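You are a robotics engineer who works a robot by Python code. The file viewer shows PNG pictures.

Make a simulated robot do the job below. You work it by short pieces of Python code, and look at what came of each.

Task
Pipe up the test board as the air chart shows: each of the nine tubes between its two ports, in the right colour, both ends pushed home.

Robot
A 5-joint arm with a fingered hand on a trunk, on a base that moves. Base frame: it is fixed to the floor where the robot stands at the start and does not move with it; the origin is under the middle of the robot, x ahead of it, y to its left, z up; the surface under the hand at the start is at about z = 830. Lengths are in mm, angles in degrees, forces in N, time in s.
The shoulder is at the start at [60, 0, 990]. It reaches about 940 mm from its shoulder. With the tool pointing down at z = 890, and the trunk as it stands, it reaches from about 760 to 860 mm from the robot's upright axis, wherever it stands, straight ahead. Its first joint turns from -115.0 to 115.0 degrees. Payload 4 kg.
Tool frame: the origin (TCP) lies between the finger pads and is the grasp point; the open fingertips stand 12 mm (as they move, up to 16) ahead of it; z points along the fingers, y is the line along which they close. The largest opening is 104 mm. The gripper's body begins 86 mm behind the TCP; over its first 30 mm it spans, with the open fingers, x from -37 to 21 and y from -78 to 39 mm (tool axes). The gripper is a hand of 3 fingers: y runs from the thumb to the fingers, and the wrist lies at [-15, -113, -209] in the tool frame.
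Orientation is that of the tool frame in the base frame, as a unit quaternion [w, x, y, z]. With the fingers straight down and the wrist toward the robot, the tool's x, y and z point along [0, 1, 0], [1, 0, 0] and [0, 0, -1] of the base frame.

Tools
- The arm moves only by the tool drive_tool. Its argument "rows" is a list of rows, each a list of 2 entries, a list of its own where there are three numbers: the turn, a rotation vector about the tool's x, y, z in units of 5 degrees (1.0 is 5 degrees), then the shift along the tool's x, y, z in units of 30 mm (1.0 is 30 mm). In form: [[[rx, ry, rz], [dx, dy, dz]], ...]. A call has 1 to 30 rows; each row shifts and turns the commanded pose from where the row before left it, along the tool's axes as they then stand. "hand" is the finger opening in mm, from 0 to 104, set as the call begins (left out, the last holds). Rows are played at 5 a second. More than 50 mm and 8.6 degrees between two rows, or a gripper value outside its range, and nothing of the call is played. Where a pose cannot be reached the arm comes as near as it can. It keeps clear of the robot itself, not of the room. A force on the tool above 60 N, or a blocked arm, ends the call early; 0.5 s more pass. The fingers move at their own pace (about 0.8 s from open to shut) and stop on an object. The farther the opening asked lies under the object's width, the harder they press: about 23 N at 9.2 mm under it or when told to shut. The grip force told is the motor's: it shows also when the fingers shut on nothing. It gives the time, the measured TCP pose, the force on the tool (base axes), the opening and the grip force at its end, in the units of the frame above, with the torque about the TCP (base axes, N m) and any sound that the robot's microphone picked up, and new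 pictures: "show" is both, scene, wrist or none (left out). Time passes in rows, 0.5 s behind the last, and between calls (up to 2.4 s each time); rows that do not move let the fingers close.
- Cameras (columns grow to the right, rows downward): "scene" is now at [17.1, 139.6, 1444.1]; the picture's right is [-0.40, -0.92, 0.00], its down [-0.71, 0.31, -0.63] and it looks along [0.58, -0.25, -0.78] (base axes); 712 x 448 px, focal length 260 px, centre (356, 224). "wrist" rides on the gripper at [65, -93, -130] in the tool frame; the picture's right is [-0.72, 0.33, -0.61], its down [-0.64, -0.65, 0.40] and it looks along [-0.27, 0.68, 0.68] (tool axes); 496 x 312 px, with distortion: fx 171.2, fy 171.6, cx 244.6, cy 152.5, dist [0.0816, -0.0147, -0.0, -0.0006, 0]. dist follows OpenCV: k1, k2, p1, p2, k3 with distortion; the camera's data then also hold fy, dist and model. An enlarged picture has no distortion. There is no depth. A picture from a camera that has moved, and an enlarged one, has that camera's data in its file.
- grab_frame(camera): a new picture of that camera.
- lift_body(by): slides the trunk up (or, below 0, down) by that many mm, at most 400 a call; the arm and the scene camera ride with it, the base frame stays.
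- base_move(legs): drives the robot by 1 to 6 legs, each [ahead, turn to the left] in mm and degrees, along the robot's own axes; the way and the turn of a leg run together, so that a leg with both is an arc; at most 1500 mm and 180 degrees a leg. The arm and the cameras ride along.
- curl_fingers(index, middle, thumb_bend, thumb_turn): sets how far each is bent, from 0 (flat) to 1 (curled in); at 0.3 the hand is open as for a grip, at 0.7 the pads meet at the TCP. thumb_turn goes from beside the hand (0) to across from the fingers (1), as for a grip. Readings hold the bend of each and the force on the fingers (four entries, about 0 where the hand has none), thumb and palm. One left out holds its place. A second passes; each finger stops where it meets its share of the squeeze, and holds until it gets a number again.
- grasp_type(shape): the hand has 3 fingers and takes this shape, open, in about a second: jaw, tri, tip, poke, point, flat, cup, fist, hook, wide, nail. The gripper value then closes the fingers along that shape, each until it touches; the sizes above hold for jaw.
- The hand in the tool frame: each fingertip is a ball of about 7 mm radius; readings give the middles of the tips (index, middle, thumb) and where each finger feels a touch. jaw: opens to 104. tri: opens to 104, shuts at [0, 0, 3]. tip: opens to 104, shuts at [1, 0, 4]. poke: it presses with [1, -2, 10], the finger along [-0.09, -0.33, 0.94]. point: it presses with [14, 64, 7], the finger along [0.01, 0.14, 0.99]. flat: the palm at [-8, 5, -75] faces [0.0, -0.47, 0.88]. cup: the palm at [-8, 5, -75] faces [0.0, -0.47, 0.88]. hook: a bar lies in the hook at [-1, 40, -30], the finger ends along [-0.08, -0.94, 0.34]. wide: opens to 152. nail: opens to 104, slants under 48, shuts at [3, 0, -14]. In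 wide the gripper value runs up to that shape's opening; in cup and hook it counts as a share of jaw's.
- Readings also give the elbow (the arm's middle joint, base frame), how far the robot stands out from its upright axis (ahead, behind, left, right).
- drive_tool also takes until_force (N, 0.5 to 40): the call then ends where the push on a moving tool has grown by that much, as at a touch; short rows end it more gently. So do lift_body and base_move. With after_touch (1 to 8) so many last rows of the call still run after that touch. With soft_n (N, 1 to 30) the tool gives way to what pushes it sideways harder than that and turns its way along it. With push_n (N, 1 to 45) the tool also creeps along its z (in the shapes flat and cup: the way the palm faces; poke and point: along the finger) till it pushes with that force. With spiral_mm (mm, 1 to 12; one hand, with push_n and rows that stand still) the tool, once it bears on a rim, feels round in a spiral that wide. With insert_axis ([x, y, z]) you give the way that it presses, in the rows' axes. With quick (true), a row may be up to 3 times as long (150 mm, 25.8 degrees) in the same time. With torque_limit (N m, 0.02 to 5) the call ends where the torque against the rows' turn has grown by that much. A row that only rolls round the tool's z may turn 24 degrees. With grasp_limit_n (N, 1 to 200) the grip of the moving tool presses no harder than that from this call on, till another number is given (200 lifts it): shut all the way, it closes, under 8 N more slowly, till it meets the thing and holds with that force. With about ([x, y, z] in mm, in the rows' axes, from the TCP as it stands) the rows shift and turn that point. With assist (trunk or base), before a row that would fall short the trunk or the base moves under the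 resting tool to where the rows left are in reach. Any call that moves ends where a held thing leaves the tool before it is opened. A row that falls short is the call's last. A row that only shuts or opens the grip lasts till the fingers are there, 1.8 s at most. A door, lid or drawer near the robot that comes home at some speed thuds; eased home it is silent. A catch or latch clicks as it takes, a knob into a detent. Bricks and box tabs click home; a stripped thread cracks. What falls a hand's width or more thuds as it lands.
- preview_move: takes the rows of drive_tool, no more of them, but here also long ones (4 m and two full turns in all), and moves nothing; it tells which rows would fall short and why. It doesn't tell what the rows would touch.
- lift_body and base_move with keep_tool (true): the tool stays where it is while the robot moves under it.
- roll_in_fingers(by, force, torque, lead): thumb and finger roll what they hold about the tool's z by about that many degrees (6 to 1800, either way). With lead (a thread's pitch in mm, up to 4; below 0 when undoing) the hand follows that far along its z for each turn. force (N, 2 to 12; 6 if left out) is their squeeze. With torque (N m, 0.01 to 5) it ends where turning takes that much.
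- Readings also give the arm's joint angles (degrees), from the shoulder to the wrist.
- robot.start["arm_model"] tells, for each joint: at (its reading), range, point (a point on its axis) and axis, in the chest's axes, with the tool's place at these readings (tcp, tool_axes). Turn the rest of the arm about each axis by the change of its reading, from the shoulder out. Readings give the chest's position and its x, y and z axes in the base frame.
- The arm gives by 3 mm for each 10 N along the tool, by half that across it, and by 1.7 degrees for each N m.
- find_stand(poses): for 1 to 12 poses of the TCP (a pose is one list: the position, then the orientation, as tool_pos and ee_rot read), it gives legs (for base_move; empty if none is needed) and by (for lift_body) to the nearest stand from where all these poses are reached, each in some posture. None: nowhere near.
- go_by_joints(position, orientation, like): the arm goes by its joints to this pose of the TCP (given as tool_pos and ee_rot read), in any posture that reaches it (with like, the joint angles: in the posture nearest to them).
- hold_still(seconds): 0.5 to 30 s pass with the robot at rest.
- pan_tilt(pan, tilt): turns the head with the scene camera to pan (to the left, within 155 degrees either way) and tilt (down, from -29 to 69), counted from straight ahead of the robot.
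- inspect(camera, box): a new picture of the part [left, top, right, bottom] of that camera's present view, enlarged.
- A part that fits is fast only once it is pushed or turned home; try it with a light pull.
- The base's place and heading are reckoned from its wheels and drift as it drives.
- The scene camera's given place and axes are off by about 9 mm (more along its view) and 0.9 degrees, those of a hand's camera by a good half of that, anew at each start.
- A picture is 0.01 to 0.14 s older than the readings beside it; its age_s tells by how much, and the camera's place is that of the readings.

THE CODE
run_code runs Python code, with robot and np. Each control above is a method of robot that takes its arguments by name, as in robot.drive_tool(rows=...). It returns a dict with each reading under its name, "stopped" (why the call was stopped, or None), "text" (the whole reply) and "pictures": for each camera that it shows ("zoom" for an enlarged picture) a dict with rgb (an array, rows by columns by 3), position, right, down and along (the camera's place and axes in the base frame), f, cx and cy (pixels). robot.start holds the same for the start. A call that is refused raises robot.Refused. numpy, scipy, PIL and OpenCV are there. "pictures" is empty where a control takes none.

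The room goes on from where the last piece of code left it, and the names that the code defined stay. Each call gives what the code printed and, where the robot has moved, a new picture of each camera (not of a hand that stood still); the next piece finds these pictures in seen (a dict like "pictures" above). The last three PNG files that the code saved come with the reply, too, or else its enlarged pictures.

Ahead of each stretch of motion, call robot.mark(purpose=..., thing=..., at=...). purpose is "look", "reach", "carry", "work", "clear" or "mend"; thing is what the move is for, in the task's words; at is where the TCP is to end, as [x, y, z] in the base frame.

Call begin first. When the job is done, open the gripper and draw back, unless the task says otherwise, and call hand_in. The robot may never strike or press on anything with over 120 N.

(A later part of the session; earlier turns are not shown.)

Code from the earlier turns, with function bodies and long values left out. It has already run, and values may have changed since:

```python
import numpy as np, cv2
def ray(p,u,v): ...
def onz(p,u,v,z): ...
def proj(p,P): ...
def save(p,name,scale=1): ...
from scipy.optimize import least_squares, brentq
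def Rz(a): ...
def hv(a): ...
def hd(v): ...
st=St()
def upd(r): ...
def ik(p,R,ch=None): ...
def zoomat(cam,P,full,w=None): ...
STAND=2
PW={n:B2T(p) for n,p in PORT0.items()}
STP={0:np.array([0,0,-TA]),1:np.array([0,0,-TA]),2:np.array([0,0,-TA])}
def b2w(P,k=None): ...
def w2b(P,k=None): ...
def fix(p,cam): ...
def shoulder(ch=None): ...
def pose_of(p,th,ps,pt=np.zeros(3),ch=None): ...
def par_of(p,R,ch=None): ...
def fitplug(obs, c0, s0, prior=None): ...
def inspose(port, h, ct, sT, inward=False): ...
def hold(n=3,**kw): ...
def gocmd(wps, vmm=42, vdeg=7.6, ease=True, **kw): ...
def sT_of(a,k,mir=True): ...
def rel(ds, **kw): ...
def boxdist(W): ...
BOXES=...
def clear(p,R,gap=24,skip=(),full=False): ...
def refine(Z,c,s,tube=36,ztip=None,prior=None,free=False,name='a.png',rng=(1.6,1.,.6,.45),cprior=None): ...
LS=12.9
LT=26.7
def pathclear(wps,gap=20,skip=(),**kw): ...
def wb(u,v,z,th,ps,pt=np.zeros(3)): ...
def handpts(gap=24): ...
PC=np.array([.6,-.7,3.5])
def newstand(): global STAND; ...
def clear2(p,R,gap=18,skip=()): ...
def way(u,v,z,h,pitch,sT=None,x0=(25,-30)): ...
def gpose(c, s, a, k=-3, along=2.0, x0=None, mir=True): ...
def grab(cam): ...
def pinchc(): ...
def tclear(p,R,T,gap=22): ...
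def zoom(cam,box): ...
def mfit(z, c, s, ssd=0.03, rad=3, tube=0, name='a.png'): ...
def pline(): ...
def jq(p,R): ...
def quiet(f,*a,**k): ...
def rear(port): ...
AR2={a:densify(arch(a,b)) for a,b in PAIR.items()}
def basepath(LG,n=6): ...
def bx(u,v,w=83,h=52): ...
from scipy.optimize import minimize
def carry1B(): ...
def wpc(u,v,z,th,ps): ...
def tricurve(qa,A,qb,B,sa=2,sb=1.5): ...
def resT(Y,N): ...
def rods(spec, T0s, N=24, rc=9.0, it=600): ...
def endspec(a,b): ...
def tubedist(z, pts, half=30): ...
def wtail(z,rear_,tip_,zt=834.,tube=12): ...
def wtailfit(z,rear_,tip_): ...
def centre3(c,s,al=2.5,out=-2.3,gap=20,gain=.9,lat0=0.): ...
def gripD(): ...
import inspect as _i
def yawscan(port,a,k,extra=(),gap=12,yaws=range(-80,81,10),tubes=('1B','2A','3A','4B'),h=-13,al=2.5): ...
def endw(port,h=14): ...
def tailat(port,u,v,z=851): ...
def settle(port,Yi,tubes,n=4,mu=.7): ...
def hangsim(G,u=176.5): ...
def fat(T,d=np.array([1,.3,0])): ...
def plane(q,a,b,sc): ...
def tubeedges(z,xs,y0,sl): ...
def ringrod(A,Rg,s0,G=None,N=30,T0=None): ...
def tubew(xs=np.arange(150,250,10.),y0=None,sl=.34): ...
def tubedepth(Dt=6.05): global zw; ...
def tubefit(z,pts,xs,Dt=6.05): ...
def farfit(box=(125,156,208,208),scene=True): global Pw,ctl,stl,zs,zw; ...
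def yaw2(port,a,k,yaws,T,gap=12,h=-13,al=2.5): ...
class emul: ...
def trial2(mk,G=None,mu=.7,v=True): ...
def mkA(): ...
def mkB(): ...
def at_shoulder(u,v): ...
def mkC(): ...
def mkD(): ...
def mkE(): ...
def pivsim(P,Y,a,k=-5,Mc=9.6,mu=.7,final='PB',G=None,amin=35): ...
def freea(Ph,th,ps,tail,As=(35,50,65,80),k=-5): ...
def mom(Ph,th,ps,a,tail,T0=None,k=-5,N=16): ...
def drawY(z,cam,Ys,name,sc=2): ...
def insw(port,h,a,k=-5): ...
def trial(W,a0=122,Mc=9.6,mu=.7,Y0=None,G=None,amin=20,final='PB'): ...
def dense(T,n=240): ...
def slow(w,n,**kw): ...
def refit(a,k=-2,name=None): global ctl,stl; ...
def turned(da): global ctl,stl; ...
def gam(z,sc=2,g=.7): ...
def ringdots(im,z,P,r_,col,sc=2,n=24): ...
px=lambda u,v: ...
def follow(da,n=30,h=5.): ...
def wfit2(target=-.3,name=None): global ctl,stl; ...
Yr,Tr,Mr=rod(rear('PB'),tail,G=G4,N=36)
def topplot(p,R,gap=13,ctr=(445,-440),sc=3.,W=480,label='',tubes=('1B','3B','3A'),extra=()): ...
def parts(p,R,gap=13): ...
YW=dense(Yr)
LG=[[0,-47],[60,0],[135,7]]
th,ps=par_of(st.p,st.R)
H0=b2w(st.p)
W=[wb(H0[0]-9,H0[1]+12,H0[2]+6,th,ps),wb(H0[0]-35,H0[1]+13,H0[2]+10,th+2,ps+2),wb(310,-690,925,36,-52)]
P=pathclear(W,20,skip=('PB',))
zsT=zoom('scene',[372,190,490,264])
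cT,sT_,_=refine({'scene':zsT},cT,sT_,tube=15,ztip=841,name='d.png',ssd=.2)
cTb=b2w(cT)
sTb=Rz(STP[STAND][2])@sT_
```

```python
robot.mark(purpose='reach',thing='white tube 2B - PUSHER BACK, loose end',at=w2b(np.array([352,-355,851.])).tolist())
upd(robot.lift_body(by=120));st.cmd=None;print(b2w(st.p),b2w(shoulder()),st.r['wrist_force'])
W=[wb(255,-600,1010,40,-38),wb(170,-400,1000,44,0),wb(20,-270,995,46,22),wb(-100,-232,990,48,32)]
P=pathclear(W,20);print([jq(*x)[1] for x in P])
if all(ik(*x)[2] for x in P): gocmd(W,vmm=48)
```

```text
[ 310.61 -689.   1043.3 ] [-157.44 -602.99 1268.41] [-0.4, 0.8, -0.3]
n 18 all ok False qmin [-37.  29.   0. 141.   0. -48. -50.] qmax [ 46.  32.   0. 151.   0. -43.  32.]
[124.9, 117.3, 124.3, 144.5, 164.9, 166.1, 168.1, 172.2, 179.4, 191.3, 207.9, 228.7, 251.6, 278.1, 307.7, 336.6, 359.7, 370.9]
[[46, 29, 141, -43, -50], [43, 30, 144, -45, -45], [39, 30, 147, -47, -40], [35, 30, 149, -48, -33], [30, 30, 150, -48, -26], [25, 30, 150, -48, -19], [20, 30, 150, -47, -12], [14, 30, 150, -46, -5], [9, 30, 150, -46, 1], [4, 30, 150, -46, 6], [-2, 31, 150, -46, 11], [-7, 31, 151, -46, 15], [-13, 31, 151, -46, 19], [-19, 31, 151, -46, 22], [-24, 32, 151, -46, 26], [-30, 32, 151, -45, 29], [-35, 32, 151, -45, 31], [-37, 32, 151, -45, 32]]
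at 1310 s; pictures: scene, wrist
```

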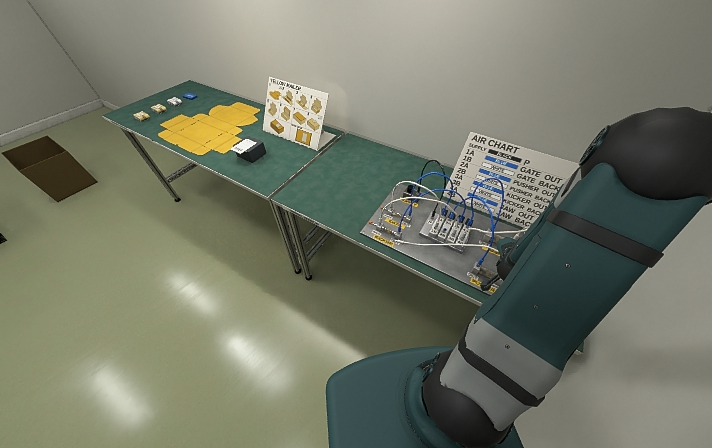

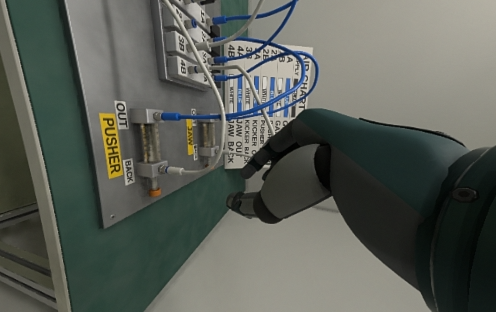

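```python
zsU=zoomat('scene',cT,fix(grab('scene'),'scene'))
def refine2(pics,c,s,**kw):
    return refine(pics,c,s,**kw)
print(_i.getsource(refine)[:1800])
W=[wb(270,-600,990,40,-38),wb(185,-390,965,43,0),wb(30,-255,955,45,22),wb(-98,-226,955,46,32)]
P=pathclear(W,20);print([jq(*x)[1][2] for x in P],[tclear(p,R,YW[8:],20)[0] for p,R in P])
if all(ik(*x)[2] for x in P): gocmd(W,vmm=48)
save(zsU,'a.png',2)
```

```text
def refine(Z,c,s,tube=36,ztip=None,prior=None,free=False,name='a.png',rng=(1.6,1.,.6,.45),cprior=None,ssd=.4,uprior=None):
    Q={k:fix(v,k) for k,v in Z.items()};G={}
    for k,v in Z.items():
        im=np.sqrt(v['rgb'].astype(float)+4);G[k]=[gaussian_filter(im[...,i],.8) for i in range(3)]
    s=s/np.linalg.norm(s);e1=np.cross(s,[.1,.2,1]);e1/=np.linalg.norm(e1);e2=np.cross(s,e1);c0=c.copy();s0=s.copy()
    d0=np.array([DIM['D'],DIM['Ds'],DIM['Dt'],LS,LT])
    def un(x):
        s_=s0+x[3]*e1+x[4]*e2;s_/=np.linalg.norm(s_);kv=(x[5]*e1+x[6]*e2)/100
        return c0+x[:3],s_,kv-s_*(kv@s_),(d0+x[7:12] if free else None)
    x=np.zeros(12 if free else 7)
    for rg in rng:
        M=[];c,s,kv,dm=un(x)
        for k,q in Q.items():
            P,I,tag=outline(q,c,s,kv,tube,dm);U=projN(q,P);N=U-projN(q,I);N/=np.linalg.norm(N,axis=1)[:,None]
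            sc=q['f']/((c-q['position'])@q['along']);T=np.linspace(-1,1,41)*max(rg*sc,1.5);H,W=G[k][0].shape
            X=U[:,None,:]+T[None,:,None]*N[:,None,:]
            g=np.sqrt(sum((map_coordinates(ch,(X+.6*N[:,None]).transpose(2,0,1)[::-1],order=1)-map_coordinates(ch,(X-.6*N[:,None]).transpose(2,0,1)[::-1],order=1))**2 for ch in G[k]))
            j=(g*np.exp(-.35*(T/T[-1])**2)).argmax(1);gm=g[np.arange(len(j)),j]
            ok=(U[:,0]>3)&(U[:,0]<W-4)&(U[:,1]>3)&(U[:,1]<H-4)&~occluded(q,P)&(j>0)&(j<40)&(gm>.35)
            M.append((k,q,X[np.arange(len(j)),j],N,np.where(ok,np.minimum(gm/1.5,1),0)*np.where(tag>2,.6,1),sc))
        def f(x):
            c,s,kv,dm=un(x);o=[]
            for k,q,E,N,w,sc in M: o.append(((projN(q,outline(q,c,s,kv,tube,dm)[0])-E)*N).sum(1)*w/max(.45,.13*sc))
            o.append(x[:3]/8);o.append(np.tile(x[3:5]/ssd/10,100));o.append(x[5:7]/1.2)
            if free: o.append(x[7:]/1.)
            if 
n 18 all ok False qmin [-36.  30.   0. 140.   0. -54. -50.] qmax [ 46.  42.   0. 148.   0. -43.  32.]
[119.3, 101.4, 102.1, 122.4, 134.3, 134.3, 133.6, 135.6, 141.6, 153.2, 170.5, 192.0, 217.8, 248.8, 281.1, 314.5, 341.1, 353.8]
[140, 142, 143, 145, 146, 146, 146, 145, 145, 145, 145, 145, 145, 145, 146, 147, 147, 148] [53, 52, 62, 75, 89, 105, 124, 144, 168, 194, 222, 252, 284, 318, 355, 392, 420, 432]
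at 1310 s; pictures: a.png
```

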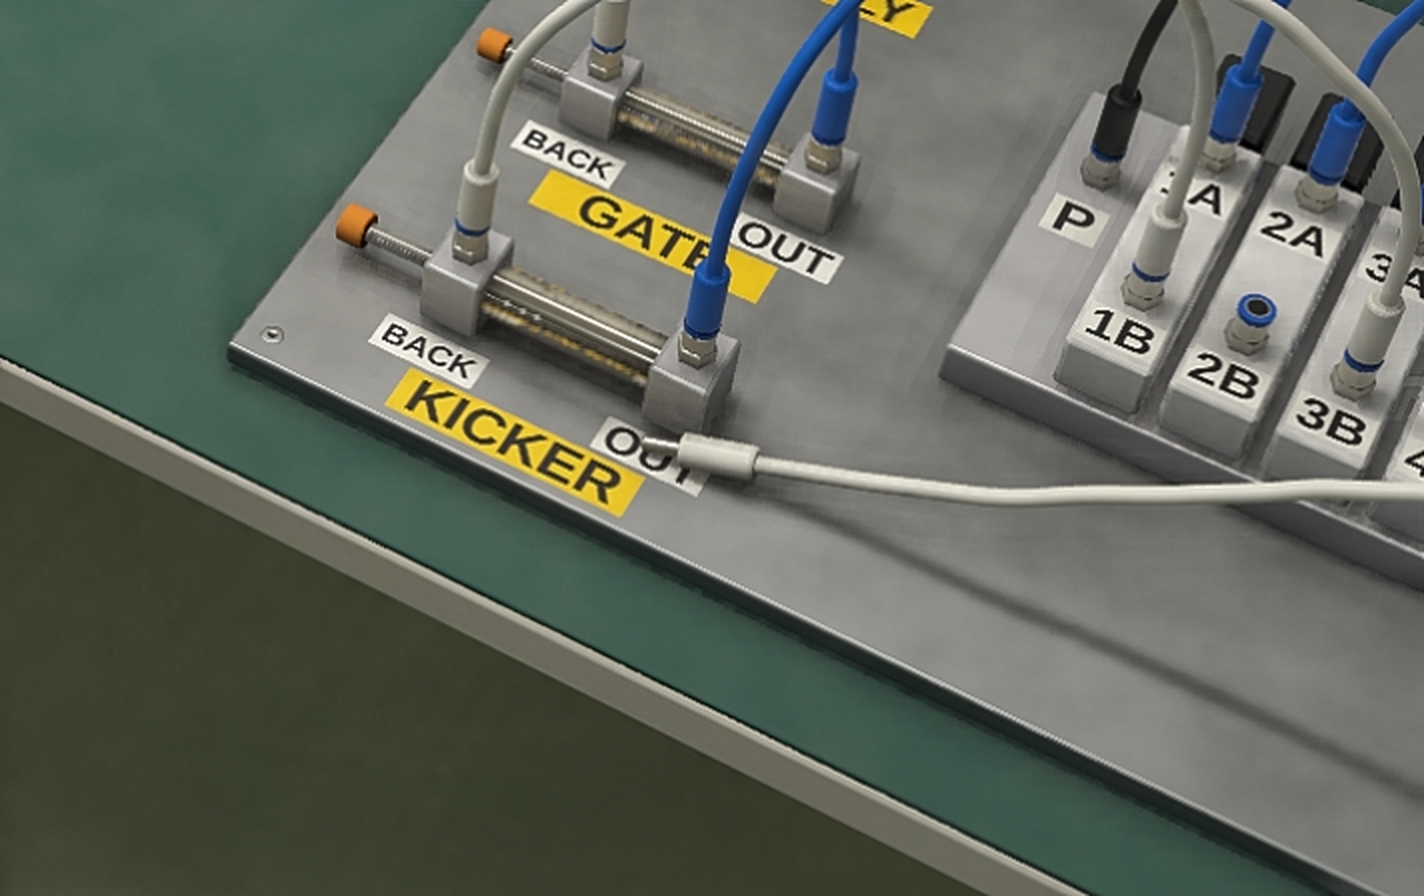

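```python
W=[wb(270,-600,990,40,-38),wb(185,-390,965,43,0),wb(30,-255,955,45,22),wb(-92,-218,950,45,32)]
P=pathclear(W,20);print([jq(*x)[1][2] for x in P])
def ridecheck(p,R,LG,n=5):
    x,y,h=st.base;B0=np.array([x,y,0.]);B=B0.copy();h0=h;o=[]
    for L,t in LG:
        for i in range(n):
            B=B+L/n*hv(h+t/n/2);h+=t/n;Q=Rz(h-h0);p2=B+Q@(p-B0);R2=Q@R
            o.append((b2w(p2).round().astype(int).tolist(),clear(p2,R2,20)[0],min(tclear(p2,R2,T,20)[0] for T in (YW,AR2['3A'],AR2['3B']))))
    for x in o[::2]+o[-1:]: print(x)
ridecheck(*P[-1],LG)
if all(ik(*x)[2] for x in P): gocmd(W,vmm=48)
```

```text
n 18 all ok True qmin [-36.  30.   0. 140.   0. -55. -50.] qmax [ 46.  44.   0. 146.   0. -43.  32.]
[119.4, 101.5, 101.9, 121.9, 134.4, 134.4, 133.5, 135.4, 141.1, 152.8, 170.3, 191.9, 217.1, 246.3, 276.9, 308.7, 334.1, 346.4]
[140, 142, 143, 145, 145, 146, 146, 145, 145, 145, 145, 145, 145, 145, 146, 146, 146, 146]
([-25, -242, 950], 285.6, 339)
([93, -321, 950], 185.6, 224)
([180, -433, 950], 127.1, 140)
([204, -436, 950], 116.4, 118)
([228, -439, 950], 109.7, 97)
([261, -434, 950], 101.3, 73)
([304, -420, 950], 97.4, 50)
([346, -404, 950], 75.2, 41)
([346, -404, 950], 75.2, 41)
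t 1314 stop None pos [-100.6 -180.9  950. ] err [0.68 1.29 0.  ] rot err 0.0 F [0.1, 0.0, -0.5] gap 21.3 grip 0.0
at 1314 s; pictures: scene, wrist
```

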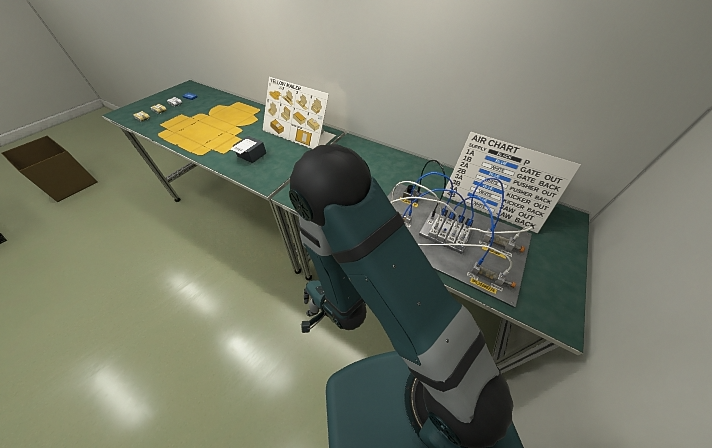

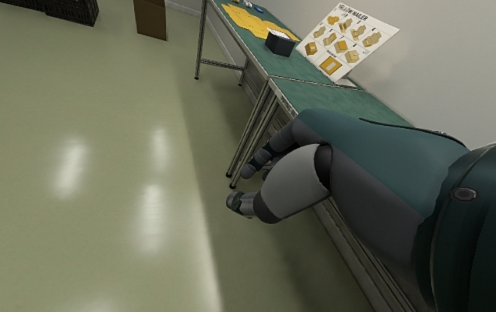

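```python
zq=zoom('scene',[440,300,640,426]);save((255*(cv2.resize(zq['rgb'],None,fx=2,fy=2)/255.)**.6).astype(np.uint8),'a.png');q=fix(grab('scene'),'scene')
print(b2w(onz(q,583,353,832)),b2w(onz(q,589,213,832)))
```

```text
[ 265.45 -989.58  832.  ] [ 950.83 -988.6   832.  ]
at 1314 s; pictures: a.png
```

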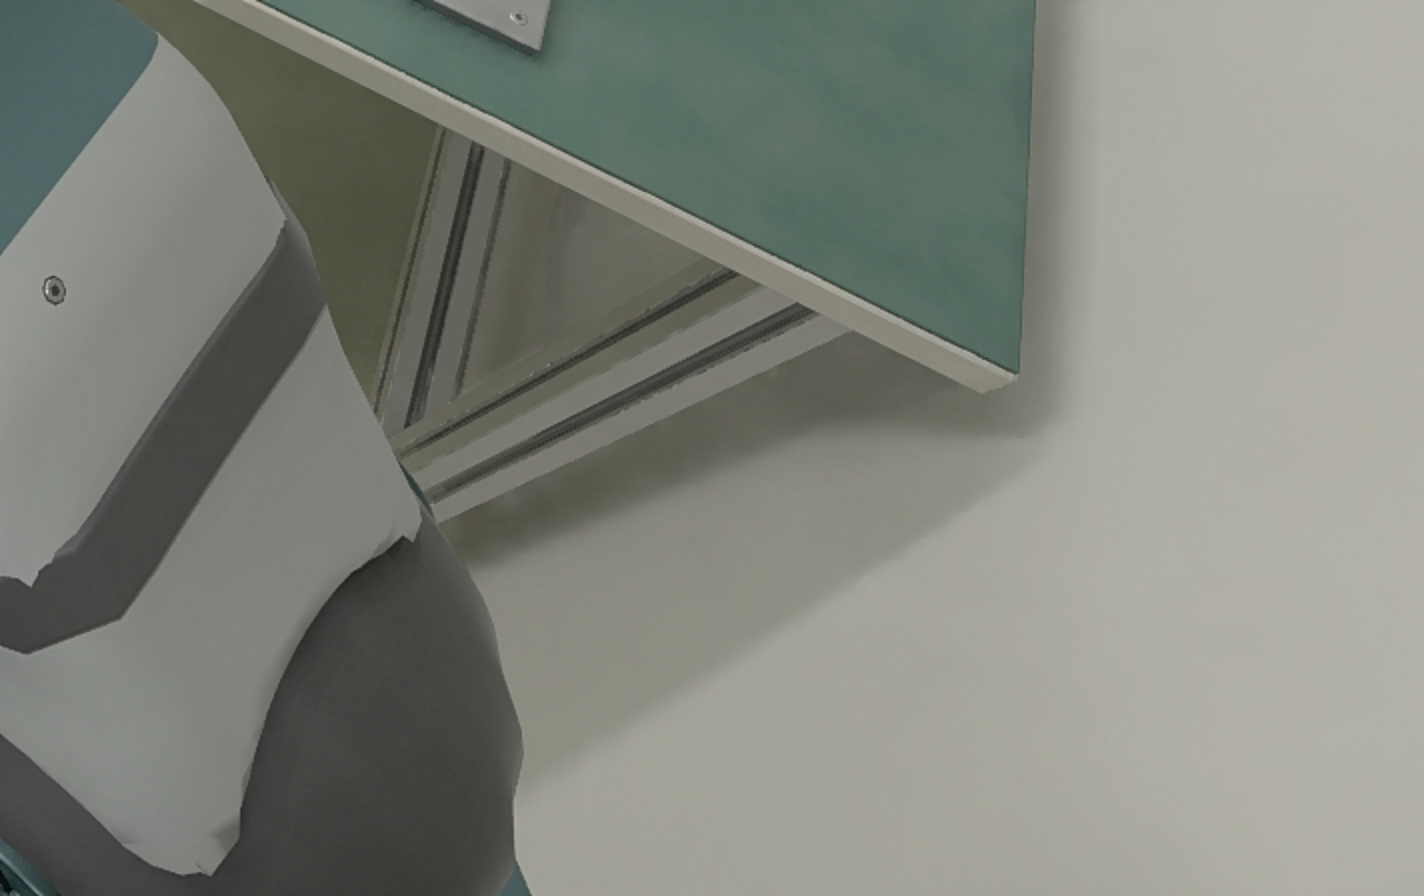

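```python
LG=[[0,-45],[60,0],[133,5]];basepath(LG)
robot.mark(purpose='reach',thing='white tube 2B - PUSHER BACK, loose end',at=w2b(np.array([346,-400,950.])).tolist())
r=upd(robot.base_move(legs=LG));print(r['stopped'],[l for l in r['text'].split('\n') if 'heard' in l or 'bump' in l]);newstand();print(b2w(np.r_[st.base[:2],0]),st.base[2]+STP[STAND][2],b2w(shoulder()),b2w(st.p))
```

```text
chest front u 159 legs [567, 669, 28] end (array([ -10.89, -649.81]), np.float64(-0.14046915874199306))
None []
[ -15.39 -660.43    0.  ] -1.1404691587419875 [  45.22 -657.56 1268.74] [ 347.61 -408.27  950.3 ]
at 1318 s; pictures: scene, wrist
```

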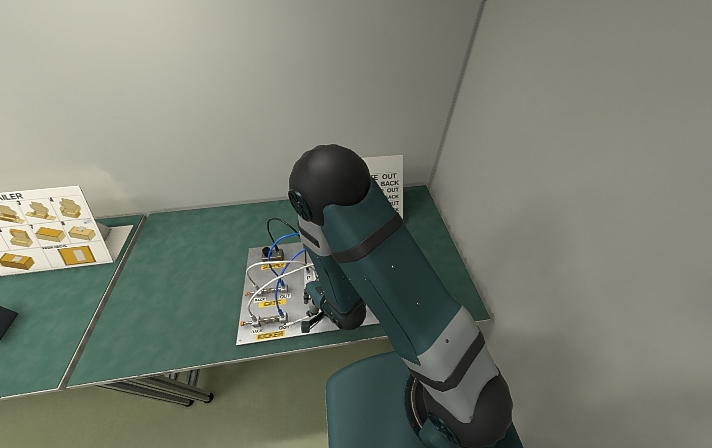

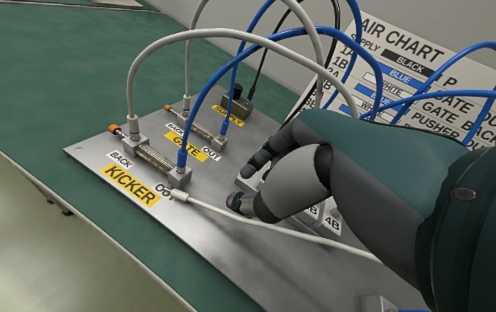

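```python
gs=fix(grab('scene'),'scene');gw=fix(grab('wrist'),'wrist')
zs=zoom('scene',[215,270,333,344]);zw=zoom('wrist',bx(180,185));zw1=zoom('wrist',bx(150,120,124,78))
def mark_ports(z,cam,names,sc=2):
    im=gam(z,sc,.8);q=fix(z,cam)
    for n in names:
        for t in np.linspace(0,2*np.pi,16,endpoint=False):
            u=(np.array(proj(q,w2b(PW[n])+6.1*np.array([np.cos(t),np.sin(t),0])))+.5)*sc-.5
            if np.all(np.abs(u)<5000): cv2.circle(im,(int(round(u[0])),int(round(u[1]))),1,(255,0,0),-1)
    return im
save(mark_ports(zs,'scene',['KO','KB','GO','GB']),'a.png');save(mark_ports(zw,'wrist',['KO']),'b.png');save(mark_ports(zw1,'wrist',['KB','GB','GO']),'c.png')
```

```text
at 1318 s; pictures: a.png, b.png, c.png
```

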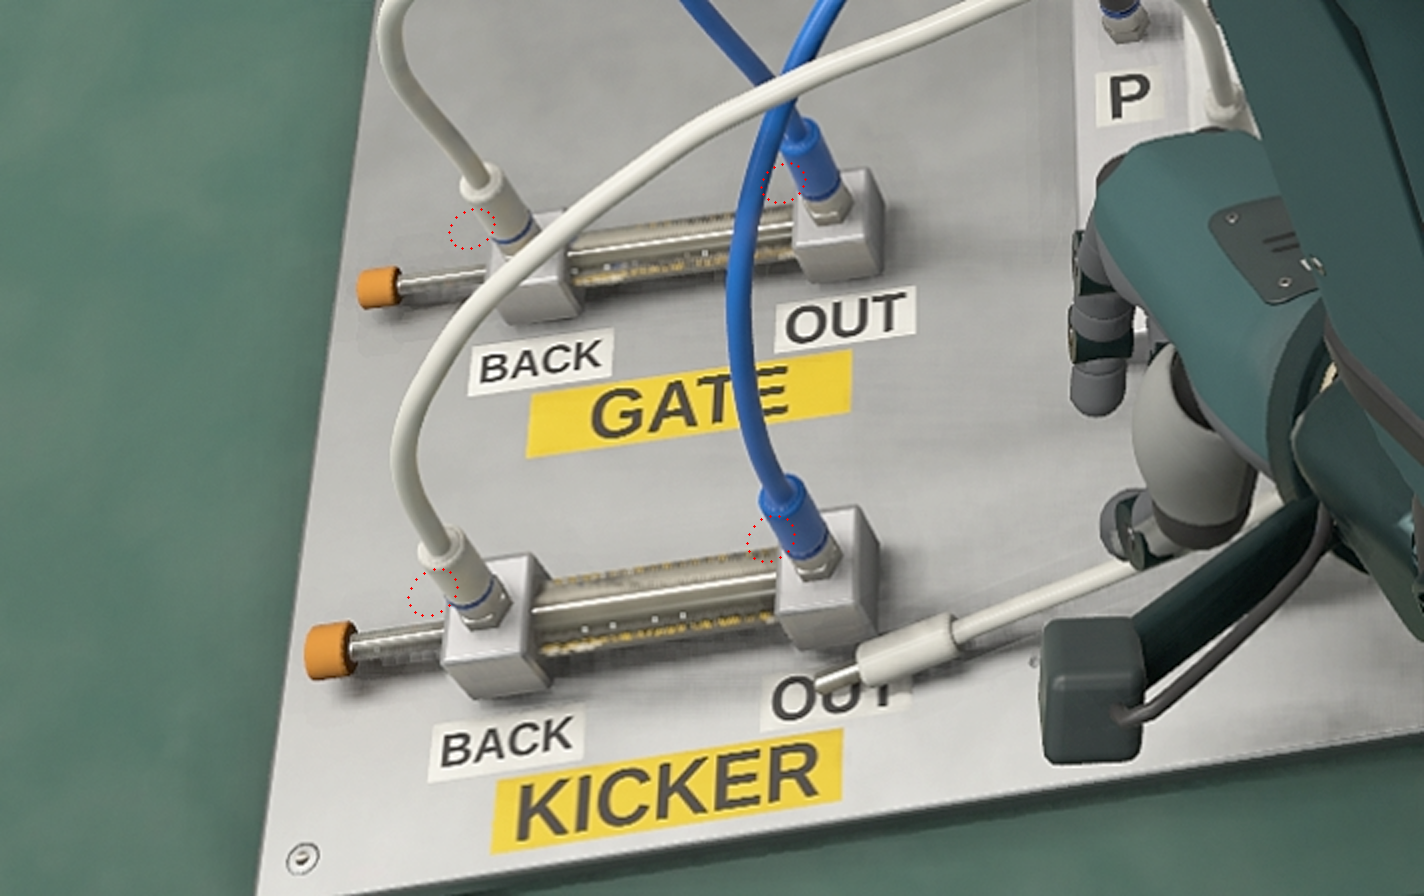

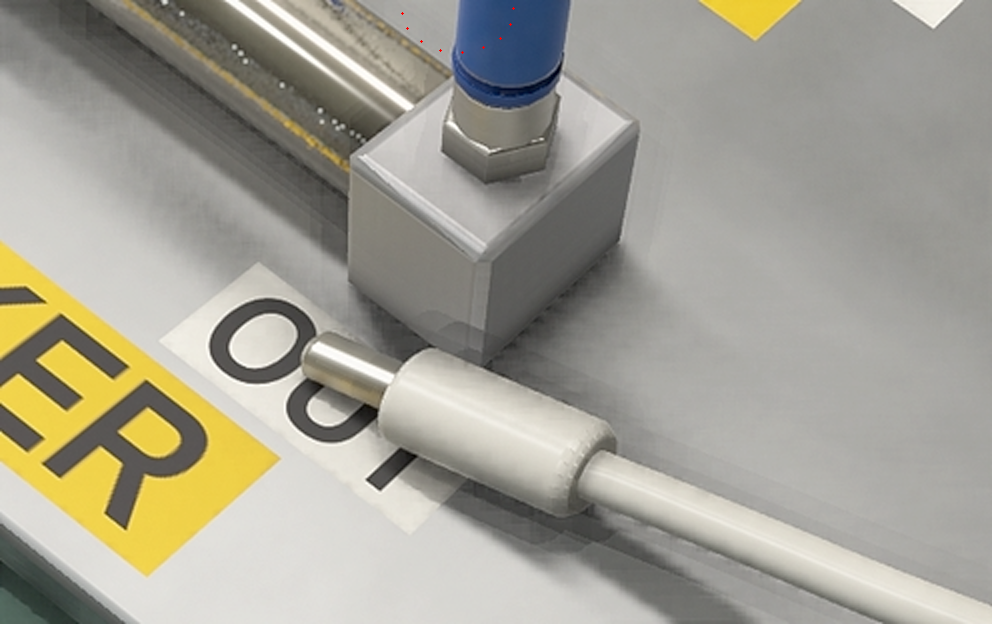

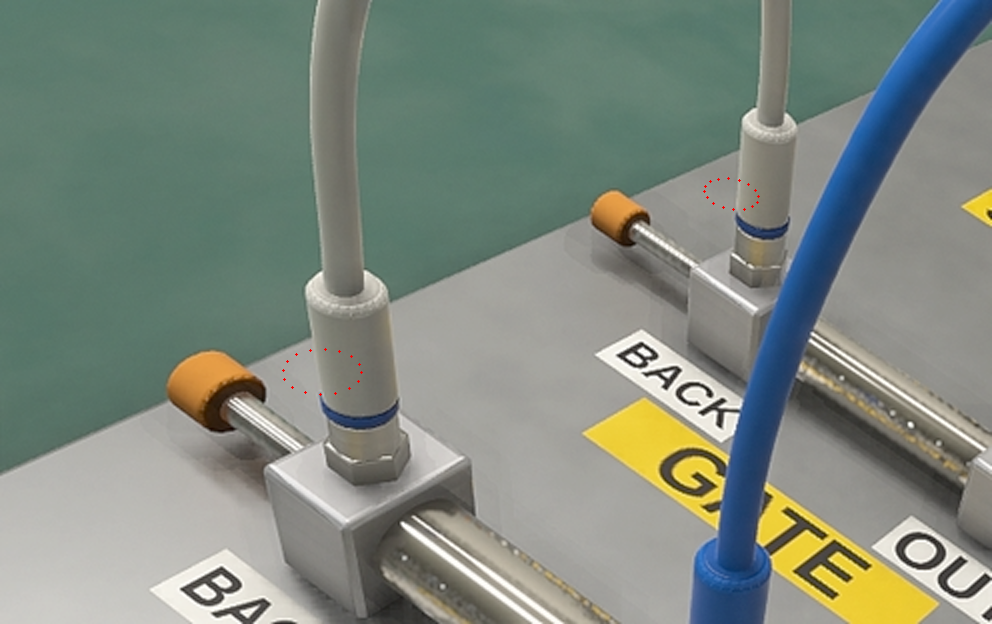

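```python
def manloc(obs):
    M=[(n,*ray(fix(z,cam),*px(u,v)),sg) for n,z,cam,u,v,sg in obs];S0=STP[STAND].copy()
    def W2(n,S): return Rz(-S[2])@(PW[n]-[S[0],S[1],0])+[0,0,S[3]]
    so=least_squares(lambda S:np.concatenate([np.cross(W2(n,S)-o,d)/sg for n,o,d,sg in M]+[[(S[2]-S0[2])/2,S[3]/1.5]]),np.r_[S0,0]);S=so.x
    print([(n,round(np.linalg.norm(np.cross(W2(n,S)-o,d)),1)) for n,o,d,sg in M],S0,S);STP[STAND]=S[:3];return S[3]
dzb=manloc([('KO',zs,'scene',803,538,.6),('KB',zs,'scene',470,586,.6),('GO',zs,'scene',817,180,.6),('GB',zs,'scene',511,219,.6),('KO',zw,'wrist',509,56,.5),('KB',zw1,'wrist',360,396,.7),('GB',zw1,'wrist',763.5,213.5,1.)])
print(b2w(np.r_[st.base[:2],0]),st.base[2]+STP[STAND][2],b2w(shoulder()),b2w(st.p))
obs=[(zs,'scene',-LS,*px(952,634),1),(zs,'scene',LT,*px(816,685),1),(zw,'wrist',-LS,*px(592,473),1),(zw,'wrist',LT,*px(312,354),1)]
c,s=fitplug(obs,w2b(cTb),Rz(-STP[STAND][2])@sTb);c,s,kv=refine({'scene':zs,'wrist':zw},c,s,tube=20,name='d.png')
print(b2w(c),'hd %.0f pitch %.0f'%(hd(s)+STP[STAND][2],np.degrees(np.arcsin(s[2]))),'tip',b2w(c+LT*s),kv,'az %.0f'%(hd(c-shoulder())+STP[STAND][2]))
```

```text
[('KO', np.float64(0.5)), ('KB', np.float64(0.7)), ('GO', np.float64(0.7)), ('GB', np.float64(0.9)), ('KO', np.float64(0.1)), ('KB', np.float64(0.1)), ('GB', np.float64(0.5))] [  1.04 -31.47   2.56] [ -2.21 -28.14   3.4   -0.03]
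[  -9.45 -657.28    0.  ] -0.30388785177789 [  51.11 -653.53 1268.74] [ 349.83 -399.84  950.3 ]
fit cost 0.3
cost 32 n [44, 65] c [ 329.41 -322.84  849.53] hd 95 pitch -12 sd [0.29 0.2  0.67] [0.4 0.7] 
[ 345.74 -330.9   849.53] hd 98 pitch -12 tip [ 342.05 -305.04  844.05] [-0.    0.    0.01] az 48
at 1318 s; pictures: d.png
```

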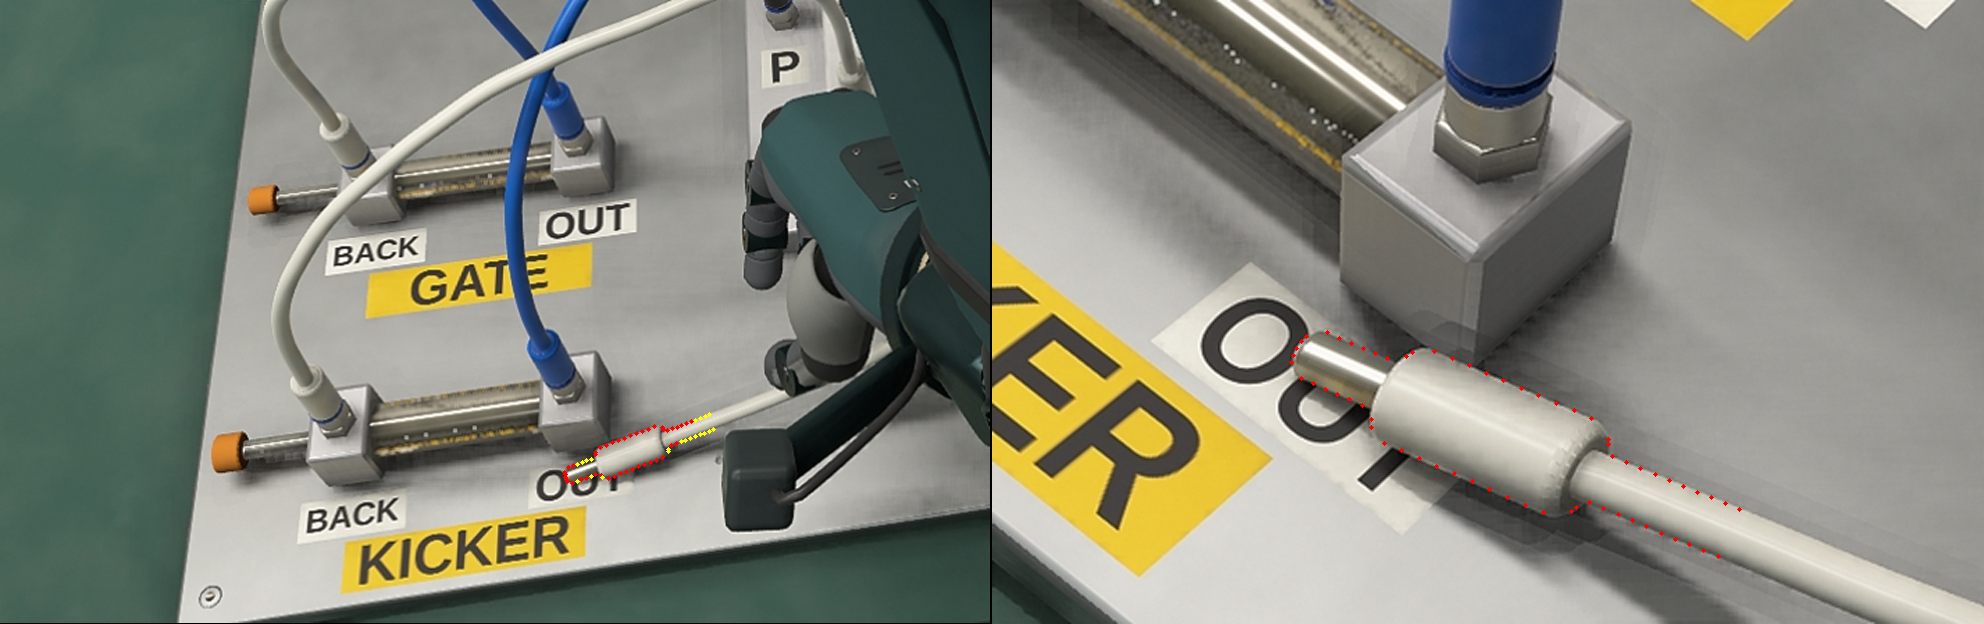

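```python
c0,s0=c.copy(),s.copy();print(BOXES)
def pd2(p,R,gap,n='1B'):
    H=handpts(gap);s_=STP[STAND];W=(Rz(s_[2])@(p[:,None]+R@H[:,:3].T)).T+[s_[0],s_[1],0]
    # denser along the index
    I=np.array([[ (1-t)*a+t*b for t in np.linspace(0,1,5)] for a,b in zip(np.c_[W,H[:,3]][:11],np.c_[W,H[:,3]][1:12])]).reshape(-1,4)
    P=PW[n];rr=np.hypot(I[:,0]-P[0],I[:,1]-P[1]);return round(float((np.hypot(np.maximum(rr-5,0),np.maximum(I[:,2]-(P[2]+25),0))-1-I[:,3]).min()),1)
for a in (38,42,46,50,55):
  for k in (-12,-6,0):
    for p,R,x in gpose(c0,s0,a,k,7.5):
        if not jq(p,R)[0] or x[0]<15: continue
        d,H,W=clear(p,R,17,full=True);i=np.argmin(d);sT=sT_of(a,k);pi,Ri=inspose('2B',-13.8,PC+6*sT,sT)
        print(a,k,x.round(),jq(p,R)[1],'ytilt %.0f'%np.degrees(np.arcsin(R[2,1])),'pick %.1f'%d[i],H[i,:3].round(),'box %.1f'%(boxdist(W)-H[:,3])[W[:,0]>352].min(),'| 2B',pd2(pi,Ri,7),tclear(pi,Ri,AR2['1B'],7)[0],jq(pi,Ri)[1][2])
```

```text
[([595, -303, 841], [632, -228, 872]), ([602, -266, 841], [630, -238, 899]), ([415, -565, 841], [590, -368, 857]), ([425, -558, 841], [590, -412, 880]), ([545, -558, 841], [592, -412, 886]), ([458, -320, 841], [484, -210, 863]), ([463, -215, 841], [478, -165, 859]), ([349, -322, 841], [378, -210, 867]), ([355, -215, 841], [372, -165, 862]), ([535, -740, 841], [573, -612, 880]), ([545, -790, 841], [563, -740, 868]), ([360, -745, 841], [392, -618, 868]), ([367, -790, 841], [384, -745, 862]), ([775, -850, 832], [900, -385, 1100]), ([950, -1100, 0], [1100, 2000, 2000])]
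38 -12 [52. 66.] [-42, 62, 129, -49, 66] ytilt -16 pick -2.1 [ 0. 16.  9.] box 11.5 | 2B 2.7 -9 137
38 -6 [34. 51.] [-42, 72, 129, -78, 51] ytilt 5 pick 0.2 [  0. -20.  10.] box 8.4 | 2B -0.0 -10 137
42 -12 [59. 66.] [-42, 59, 127, -38, 66] ytilt -20 pick -3.3 [ 0. 16.  9.] box 11.8 | 2B 1.7 -7 137
42 -6 [45. 54.] [-42, 65, 130, -60, 54] ytilt -5 pick 0.9 [ 0. 16.  9.] box 9.0 | 2B -1.0 -7 137
46 -12 [64. 65.] [-42, 57, 125, -28, 65] ytilt -23 pick -4.4 [ 0. 16.  9.] box 12.1 | 2B 0.8 -5 137
46 -6 [53. 55.] [-42, 61, 129, -46, 55] ytilt -12 pick -1.2 [ 0. 16.  9.] box 9.5 | 2B -1.7 -4 137
46 0 [38. 42.] [-42, 68, 130, -70, 42] ytilt 5 pick -0.5 [  0. -20.  10.] box 6.7 | 2B -4.2 -4 137
50 -12 [70. 64.] [-42, 56, 122, -18, 64] ytilt -26 pick -5.2 [ 0. 16.  9.] box 12.3 | 2B 0.2 -2 136
50 -6 [60. 56.] [-42, 58, 126, -34, 56] ytilt -17 pick -2.8 [ 0. 16.  9.] box 9.9 | 2B -2.1 -3 137
50 0 [49. 45.] [-42, 62, 129, -53, 45] ytilt -4 pick 0.8 [ 0. 16.  9.] box 7.3 | 2B -4.2 -3 137
55 -12 [77. 62.] [-42, 55, 118, -6, 62] ytilt -30 pick -6.2 [ 0. 16.  9.] box 11.9 | 2B -0.4 -1 135
55 -6 [68. 55.] [-42, 56, 122, -20, 55] ytilt -23 pick -4.4 [ 0. 16.  9.] box 10.3 | 2B -2.5 -1 136
55 0 [59. 46.] [-42, 58, 126, -35, 46] ytilt -13 pick -1.8 [ 0. 16.  9.] box 7.5 | 2B -3.8 -1 137
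at 1318 s; pictures: none, as the robot has not moved
```

```python
def pushtube(p,R,gap,n='1B',L=120,N=24):
    H=handpts(gap);s_=STP[STAND];W=(Rz(s_[2])@(p[:,None]+R@H[:,:3].T)).T+[s_[0],s_[1],0];X=np.c_[W,H[:,3]]
    I=np.concatenate([np.array([[(1-t)*a+t*b for t in np.linspace(0,1,4)] for a,b in zip(X[i:j-1],X[i+1:j])]).reshape(-1,4) for i,j in ((0,12),(12,24))]+[X[41:49]])
    A=rear(n);h=L/N;best=None
    for d0 in ([.8,.3,1],[.3,.9,1]):
        def E(x):
            T=x.reshape(-1,3);nn=np.linalg.norm(T,axis=1)[:,None];T=T/nn;D=np.diff(np.r_[[[0,0,1.]],T],axis=0);k=np.full(N,1/h);k[0]=2/h
            Y=A+np.cumsum(T*h,0);dv=Y[:,None]-I[None,:,:3];dd=np.linalg.norm(dv,axis=2);pe=I[:,3]+3-dd;j=pe.argmax(1);r_=np.arange(N);pen=np.maximum(pe[r_,j],0);F=-.02*pen[:,None]*dv[r_,j]/dd[r_,j][:,None]
            F2=F.copy();tg=A+np.array([2,45,108.]);F2[-1]+=2e-6*(Y[-1]-tg)
            e=.5*(k*(D**2).sum(1)).sum()+.01*(pen**2).sum()+1e-6*((Y[-1]-tg)**2).sum();g=k[:,None]*D;g[:-1]-=(k[:,None]*D)[1:];g+=h*np.cumsum(F2[::-1],0)[::-1];g=(g-T*(g*T).sum(1)[:,None])/nn
            E.o=(Y,T,F);return e+.01*((nn-1)**2).sum(),(g+.02*(nn-1)*T).ravel()
        so=minimize(E,np.tile(np.array(d0)/np.linalg.norm(d0),(N,1)).ravel(),jac=True,method='L-BFGS-B',options=dict(maxiter=800,ftol=1e-13,gtol=1e-8));E(so.x)
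        if best is None or so.fun<best[0]: best=(so.fun,*E.o)
    e,Y,T,F=best;return round(float(np.linalg.norm(F.sum(0))*1e3),1),round(float(np.degrees(np.arccos(T[:8,2].min()))))
for a,k in ((35,-10),(40,-6),(45,-3),(49,0),(55,0)):
    sT=sT_of(a,k);o_=[]
    for al,dep in ((6,3.5),(6,9),(6,13.8),(19,13.8)):
        p,R=inspose('2B',-dep,PC+al*sT,sT);g=7 if al<13 else 1;o_.append((pd2(p,R,g),pushtube(p,R,g)))
    print(a,k,o_)
```

```text
35 -10 [(9.4, (1.4, 31)), (5.9, (2.9, 37)), (2.7, (6.4, 44)), (12.3, (0.8, 26))]
40 -6 [(7.0, (2.9, 30)), (3.0, (9.0, 38)), (-0.5, (33.9, 47)), (10.3, (1.4, 23))]
45 -3 [(5.1, (4.0, 24)), (0.8, (17.9, 31)), (-2.8, (40.3, 34)), (8.6, (1.4, 16))]
49 0 [(3.5, (4.9, 18)), (-0.8, (20.9, 21)), (-4.3, (30.5, 20)), (7.2, (0.6, 12))]
55 0 [(2.9, (2.4, 13)), (-1.2, (10.3, 13)), (-3.8, (6.9, 11)), (6.6, (0.0, 9))]
at 1318 s; pictures: none, as the robot has not moved
```

```python
(p,R,x),=gpose(c0,s0,47,-1,21.5,x0=(45,45));n_=np.cross(R[:,1],s0);n_/=np.linalg.norm(n_);n_*=np.sign(n_@R[:,2]);print(x,b2w(p),n_,'ytilt %.0f'%np.degrees(np.arcsin(R[2,1])),clear2(p,R,16))
W=[np.r_[p-n_*40-s0*12,x],np.r_[p-n_*5,x]]
P=pathclear(W,16,vmm=24);print([min(tclear(a_,b_,AR2[k],16)[0] for k in ('3A','3B')) for a_,b_ in P])
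robot.mark(purpose='reach',thing='white tube 2B - PUSHER BACK, loose end',at=p.tolist())
gocmd(W,vmm=22,hand=16,grasp_limit_n=10);hold(1)
zw=zoom('wrist',bx(222,180));zs=zoomat('scene',c0,fix(grab('scene'),'scene'))
c,s=mfit(zw,c0,s0,ssd=.02,tube=8);print(c-c0);save(zs,'b.png',2)
```

```text
[39.4  41.92] [ 349.53 -353.97  856.68] [ 0.09 -0.2  -0.98] ytilt 4 (2.7, 16.4, [0.0, -21.0, -13.0])
n 6 all ok True qmin [-41.  47.   0. 132.   0. -69.  35.] qmax [-37.  66.   0. 145.   0. -58.  42.]
[66.8, 46.8, 33.3, 26.2, 15.5, 7.6]
[41, 49, 37, 33, 38, 42]
t 1320 stop None pos [ 331.8 -345.5  861.7] err [ 0.44 -0.4   0.14] rot err 0.3 F [0.4, -0.3, 0.1] gap 17.5 grip 0.0
t 1321 None gap 17.5 grip 0.1 [0.0, 0.1, 0.1, 0.1, 0.0, 0.0] [[0.8, 12.9, 3.4], [-8.6, -2.8, -47.4], [0.1, -16.8, 3.0]] None [-0.35, -0.21, -0.42]
cost 7 n [57] c [ 328.7  -323.29  850.09] hd 94 pitch -13 sd [0.4  0.21 0.59] [0.5 0.6] 
score 123
outward 4.1 along 21.5 toward index 0.1 skew 1 a,k [46. -0.]
[-0.71 -0.45  0.56]
at 1321 s; pictures: scene, wrist, a.png, b.png
```

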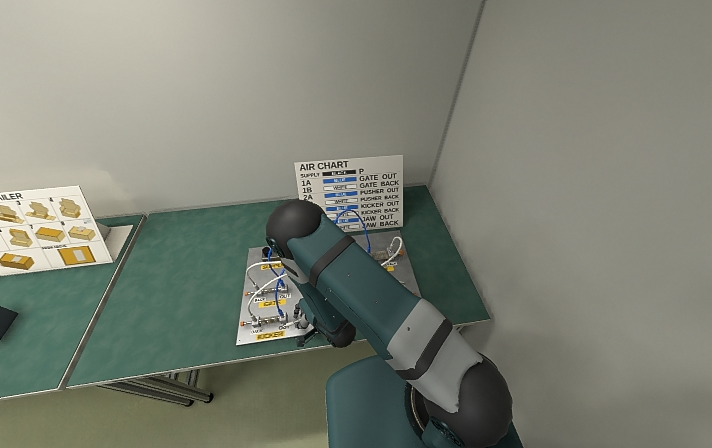

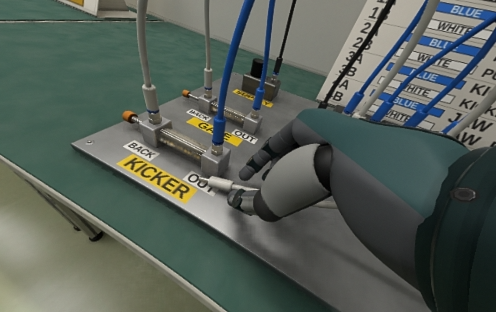

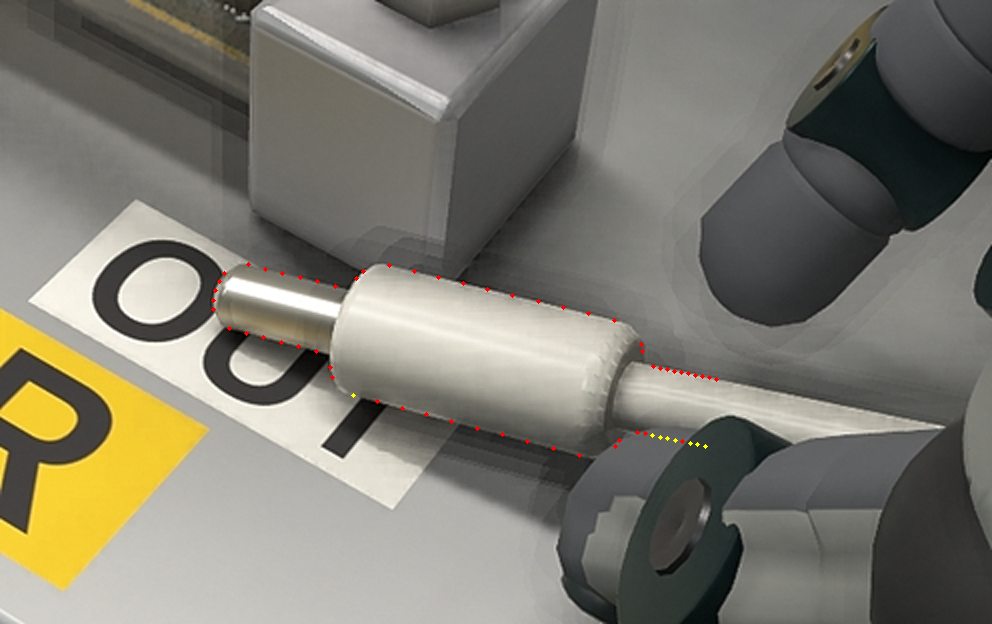

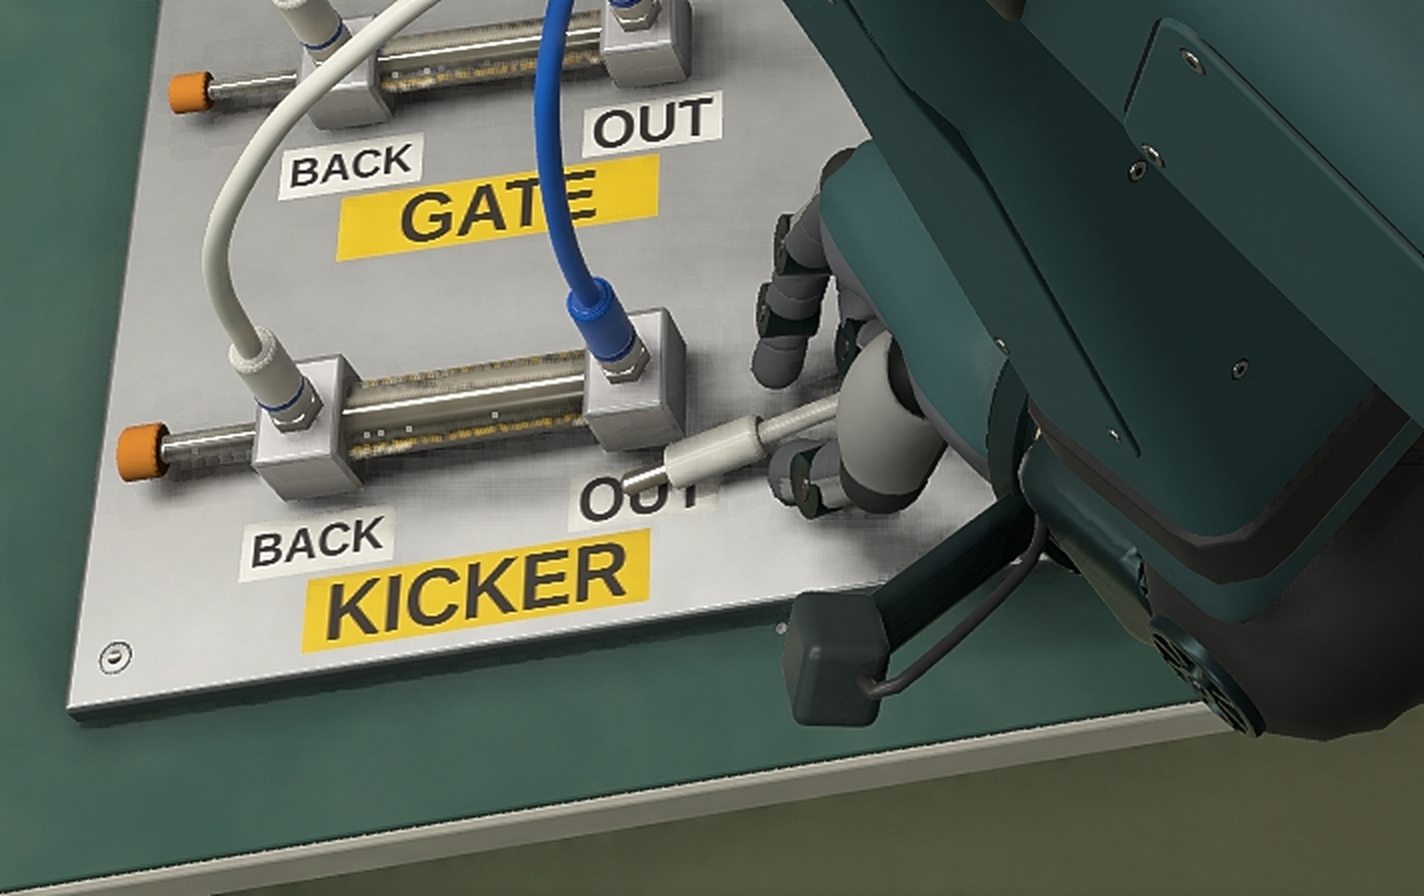

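```python
def Dof(c,s,al=21.5):
    # offset of the tube from the pinch line, from its place in the picture and its side position
    q=fix(zw,'wrist');P=st.p+st.R@np.array([.95,-1.4,3.25]);v=P-q['position'];v/=np.linalg.norm(v);m=np.cross(v,s);m/=np.linalg.norm(m);m*=np.sign(m@q['down']);Q=c-al*s
    mk=(Q-P)@m;y=(st.R.T@(Q-st.p))[1];n_=np.cross(st.R[:,1],s);n_/=np.linalg.norm(n_);n_*=np.sign(n_@st.R[:,2]);return mk,y,(mk+.65*y)/.7+2,(Q-P)@s,m@n_,m@st.R[:,1]
c2,s2,_=refine({'scene':zs,'wrist':zw},c,s,tube=8,name=None)
v=(c-fix(zw,'wrist')['position']);v/=np.linalg.norm(v);c3=c+v*(c0[2]-c[2])/v[2]
for nm,cc in (('mono',c),('stereo',c2),('on board',c3),('old',c0)): print(nm,np.round(Dof(cc,s),2),b2w(cc))
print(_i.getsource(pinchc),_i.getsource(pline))
```

```text
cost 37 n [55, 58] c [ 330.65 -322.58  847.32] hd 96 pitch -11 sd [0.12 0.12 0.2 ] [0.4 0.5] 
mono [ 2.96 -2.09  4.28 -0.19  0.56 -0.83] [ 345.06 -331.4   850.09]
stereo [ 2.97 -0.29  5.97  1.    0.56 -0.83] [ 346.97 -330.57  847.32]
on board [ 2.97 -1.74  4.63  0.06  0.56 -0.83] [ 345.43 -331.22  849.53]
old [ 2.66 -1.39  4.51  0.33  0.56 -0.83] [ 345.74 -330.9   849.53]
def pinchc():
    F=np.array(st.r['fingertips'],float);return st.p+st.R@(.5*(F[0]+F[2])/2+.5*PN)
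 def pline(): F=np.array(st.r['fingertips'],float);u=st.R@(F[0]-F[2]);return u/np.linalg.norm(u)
at 1321 s; pictures: none, as the robot has not moved
```

```python
q=fix(zs,'scene');sc=8;x0,y0=300,150;im=cv2.resize(zs['rgb'][y0:y0+112,x0:x0+150],None,fx=sc,fy=sc,interpolation=cv2.INTER_CUBIC);im=(255*(im/255.)**.6).astype(np.uint8)
def P2(P): u=(np.array(proj(q,P))-[x0,y0]+.5)*sc-.5;return (int(round(u[0])),int(round(u[1])))
for F_ in ([.6,13.5,3.5],[.2,-16.5,3.]):
    P=st.p+st.R@np.array(F_);cv2.circle(im,P2(P),int(7*q['f']/((P-q['position'])@q['along'])*sc),(255,0,0),1)
for cc,col in ((c3,(0,200,0)),(c2,(0,0,255))):
    for t in (-30,-21.5,-12.9,0,12.9,26.7): cv2.circle(im,P2(cc+t*s),4,col,-1)
save(im,'a.png');print(q['f']/((st.p-q['position'])@q['along'])*sc)
```

```text
14.872513728975017
at 1321 s; pictures: a.png
```

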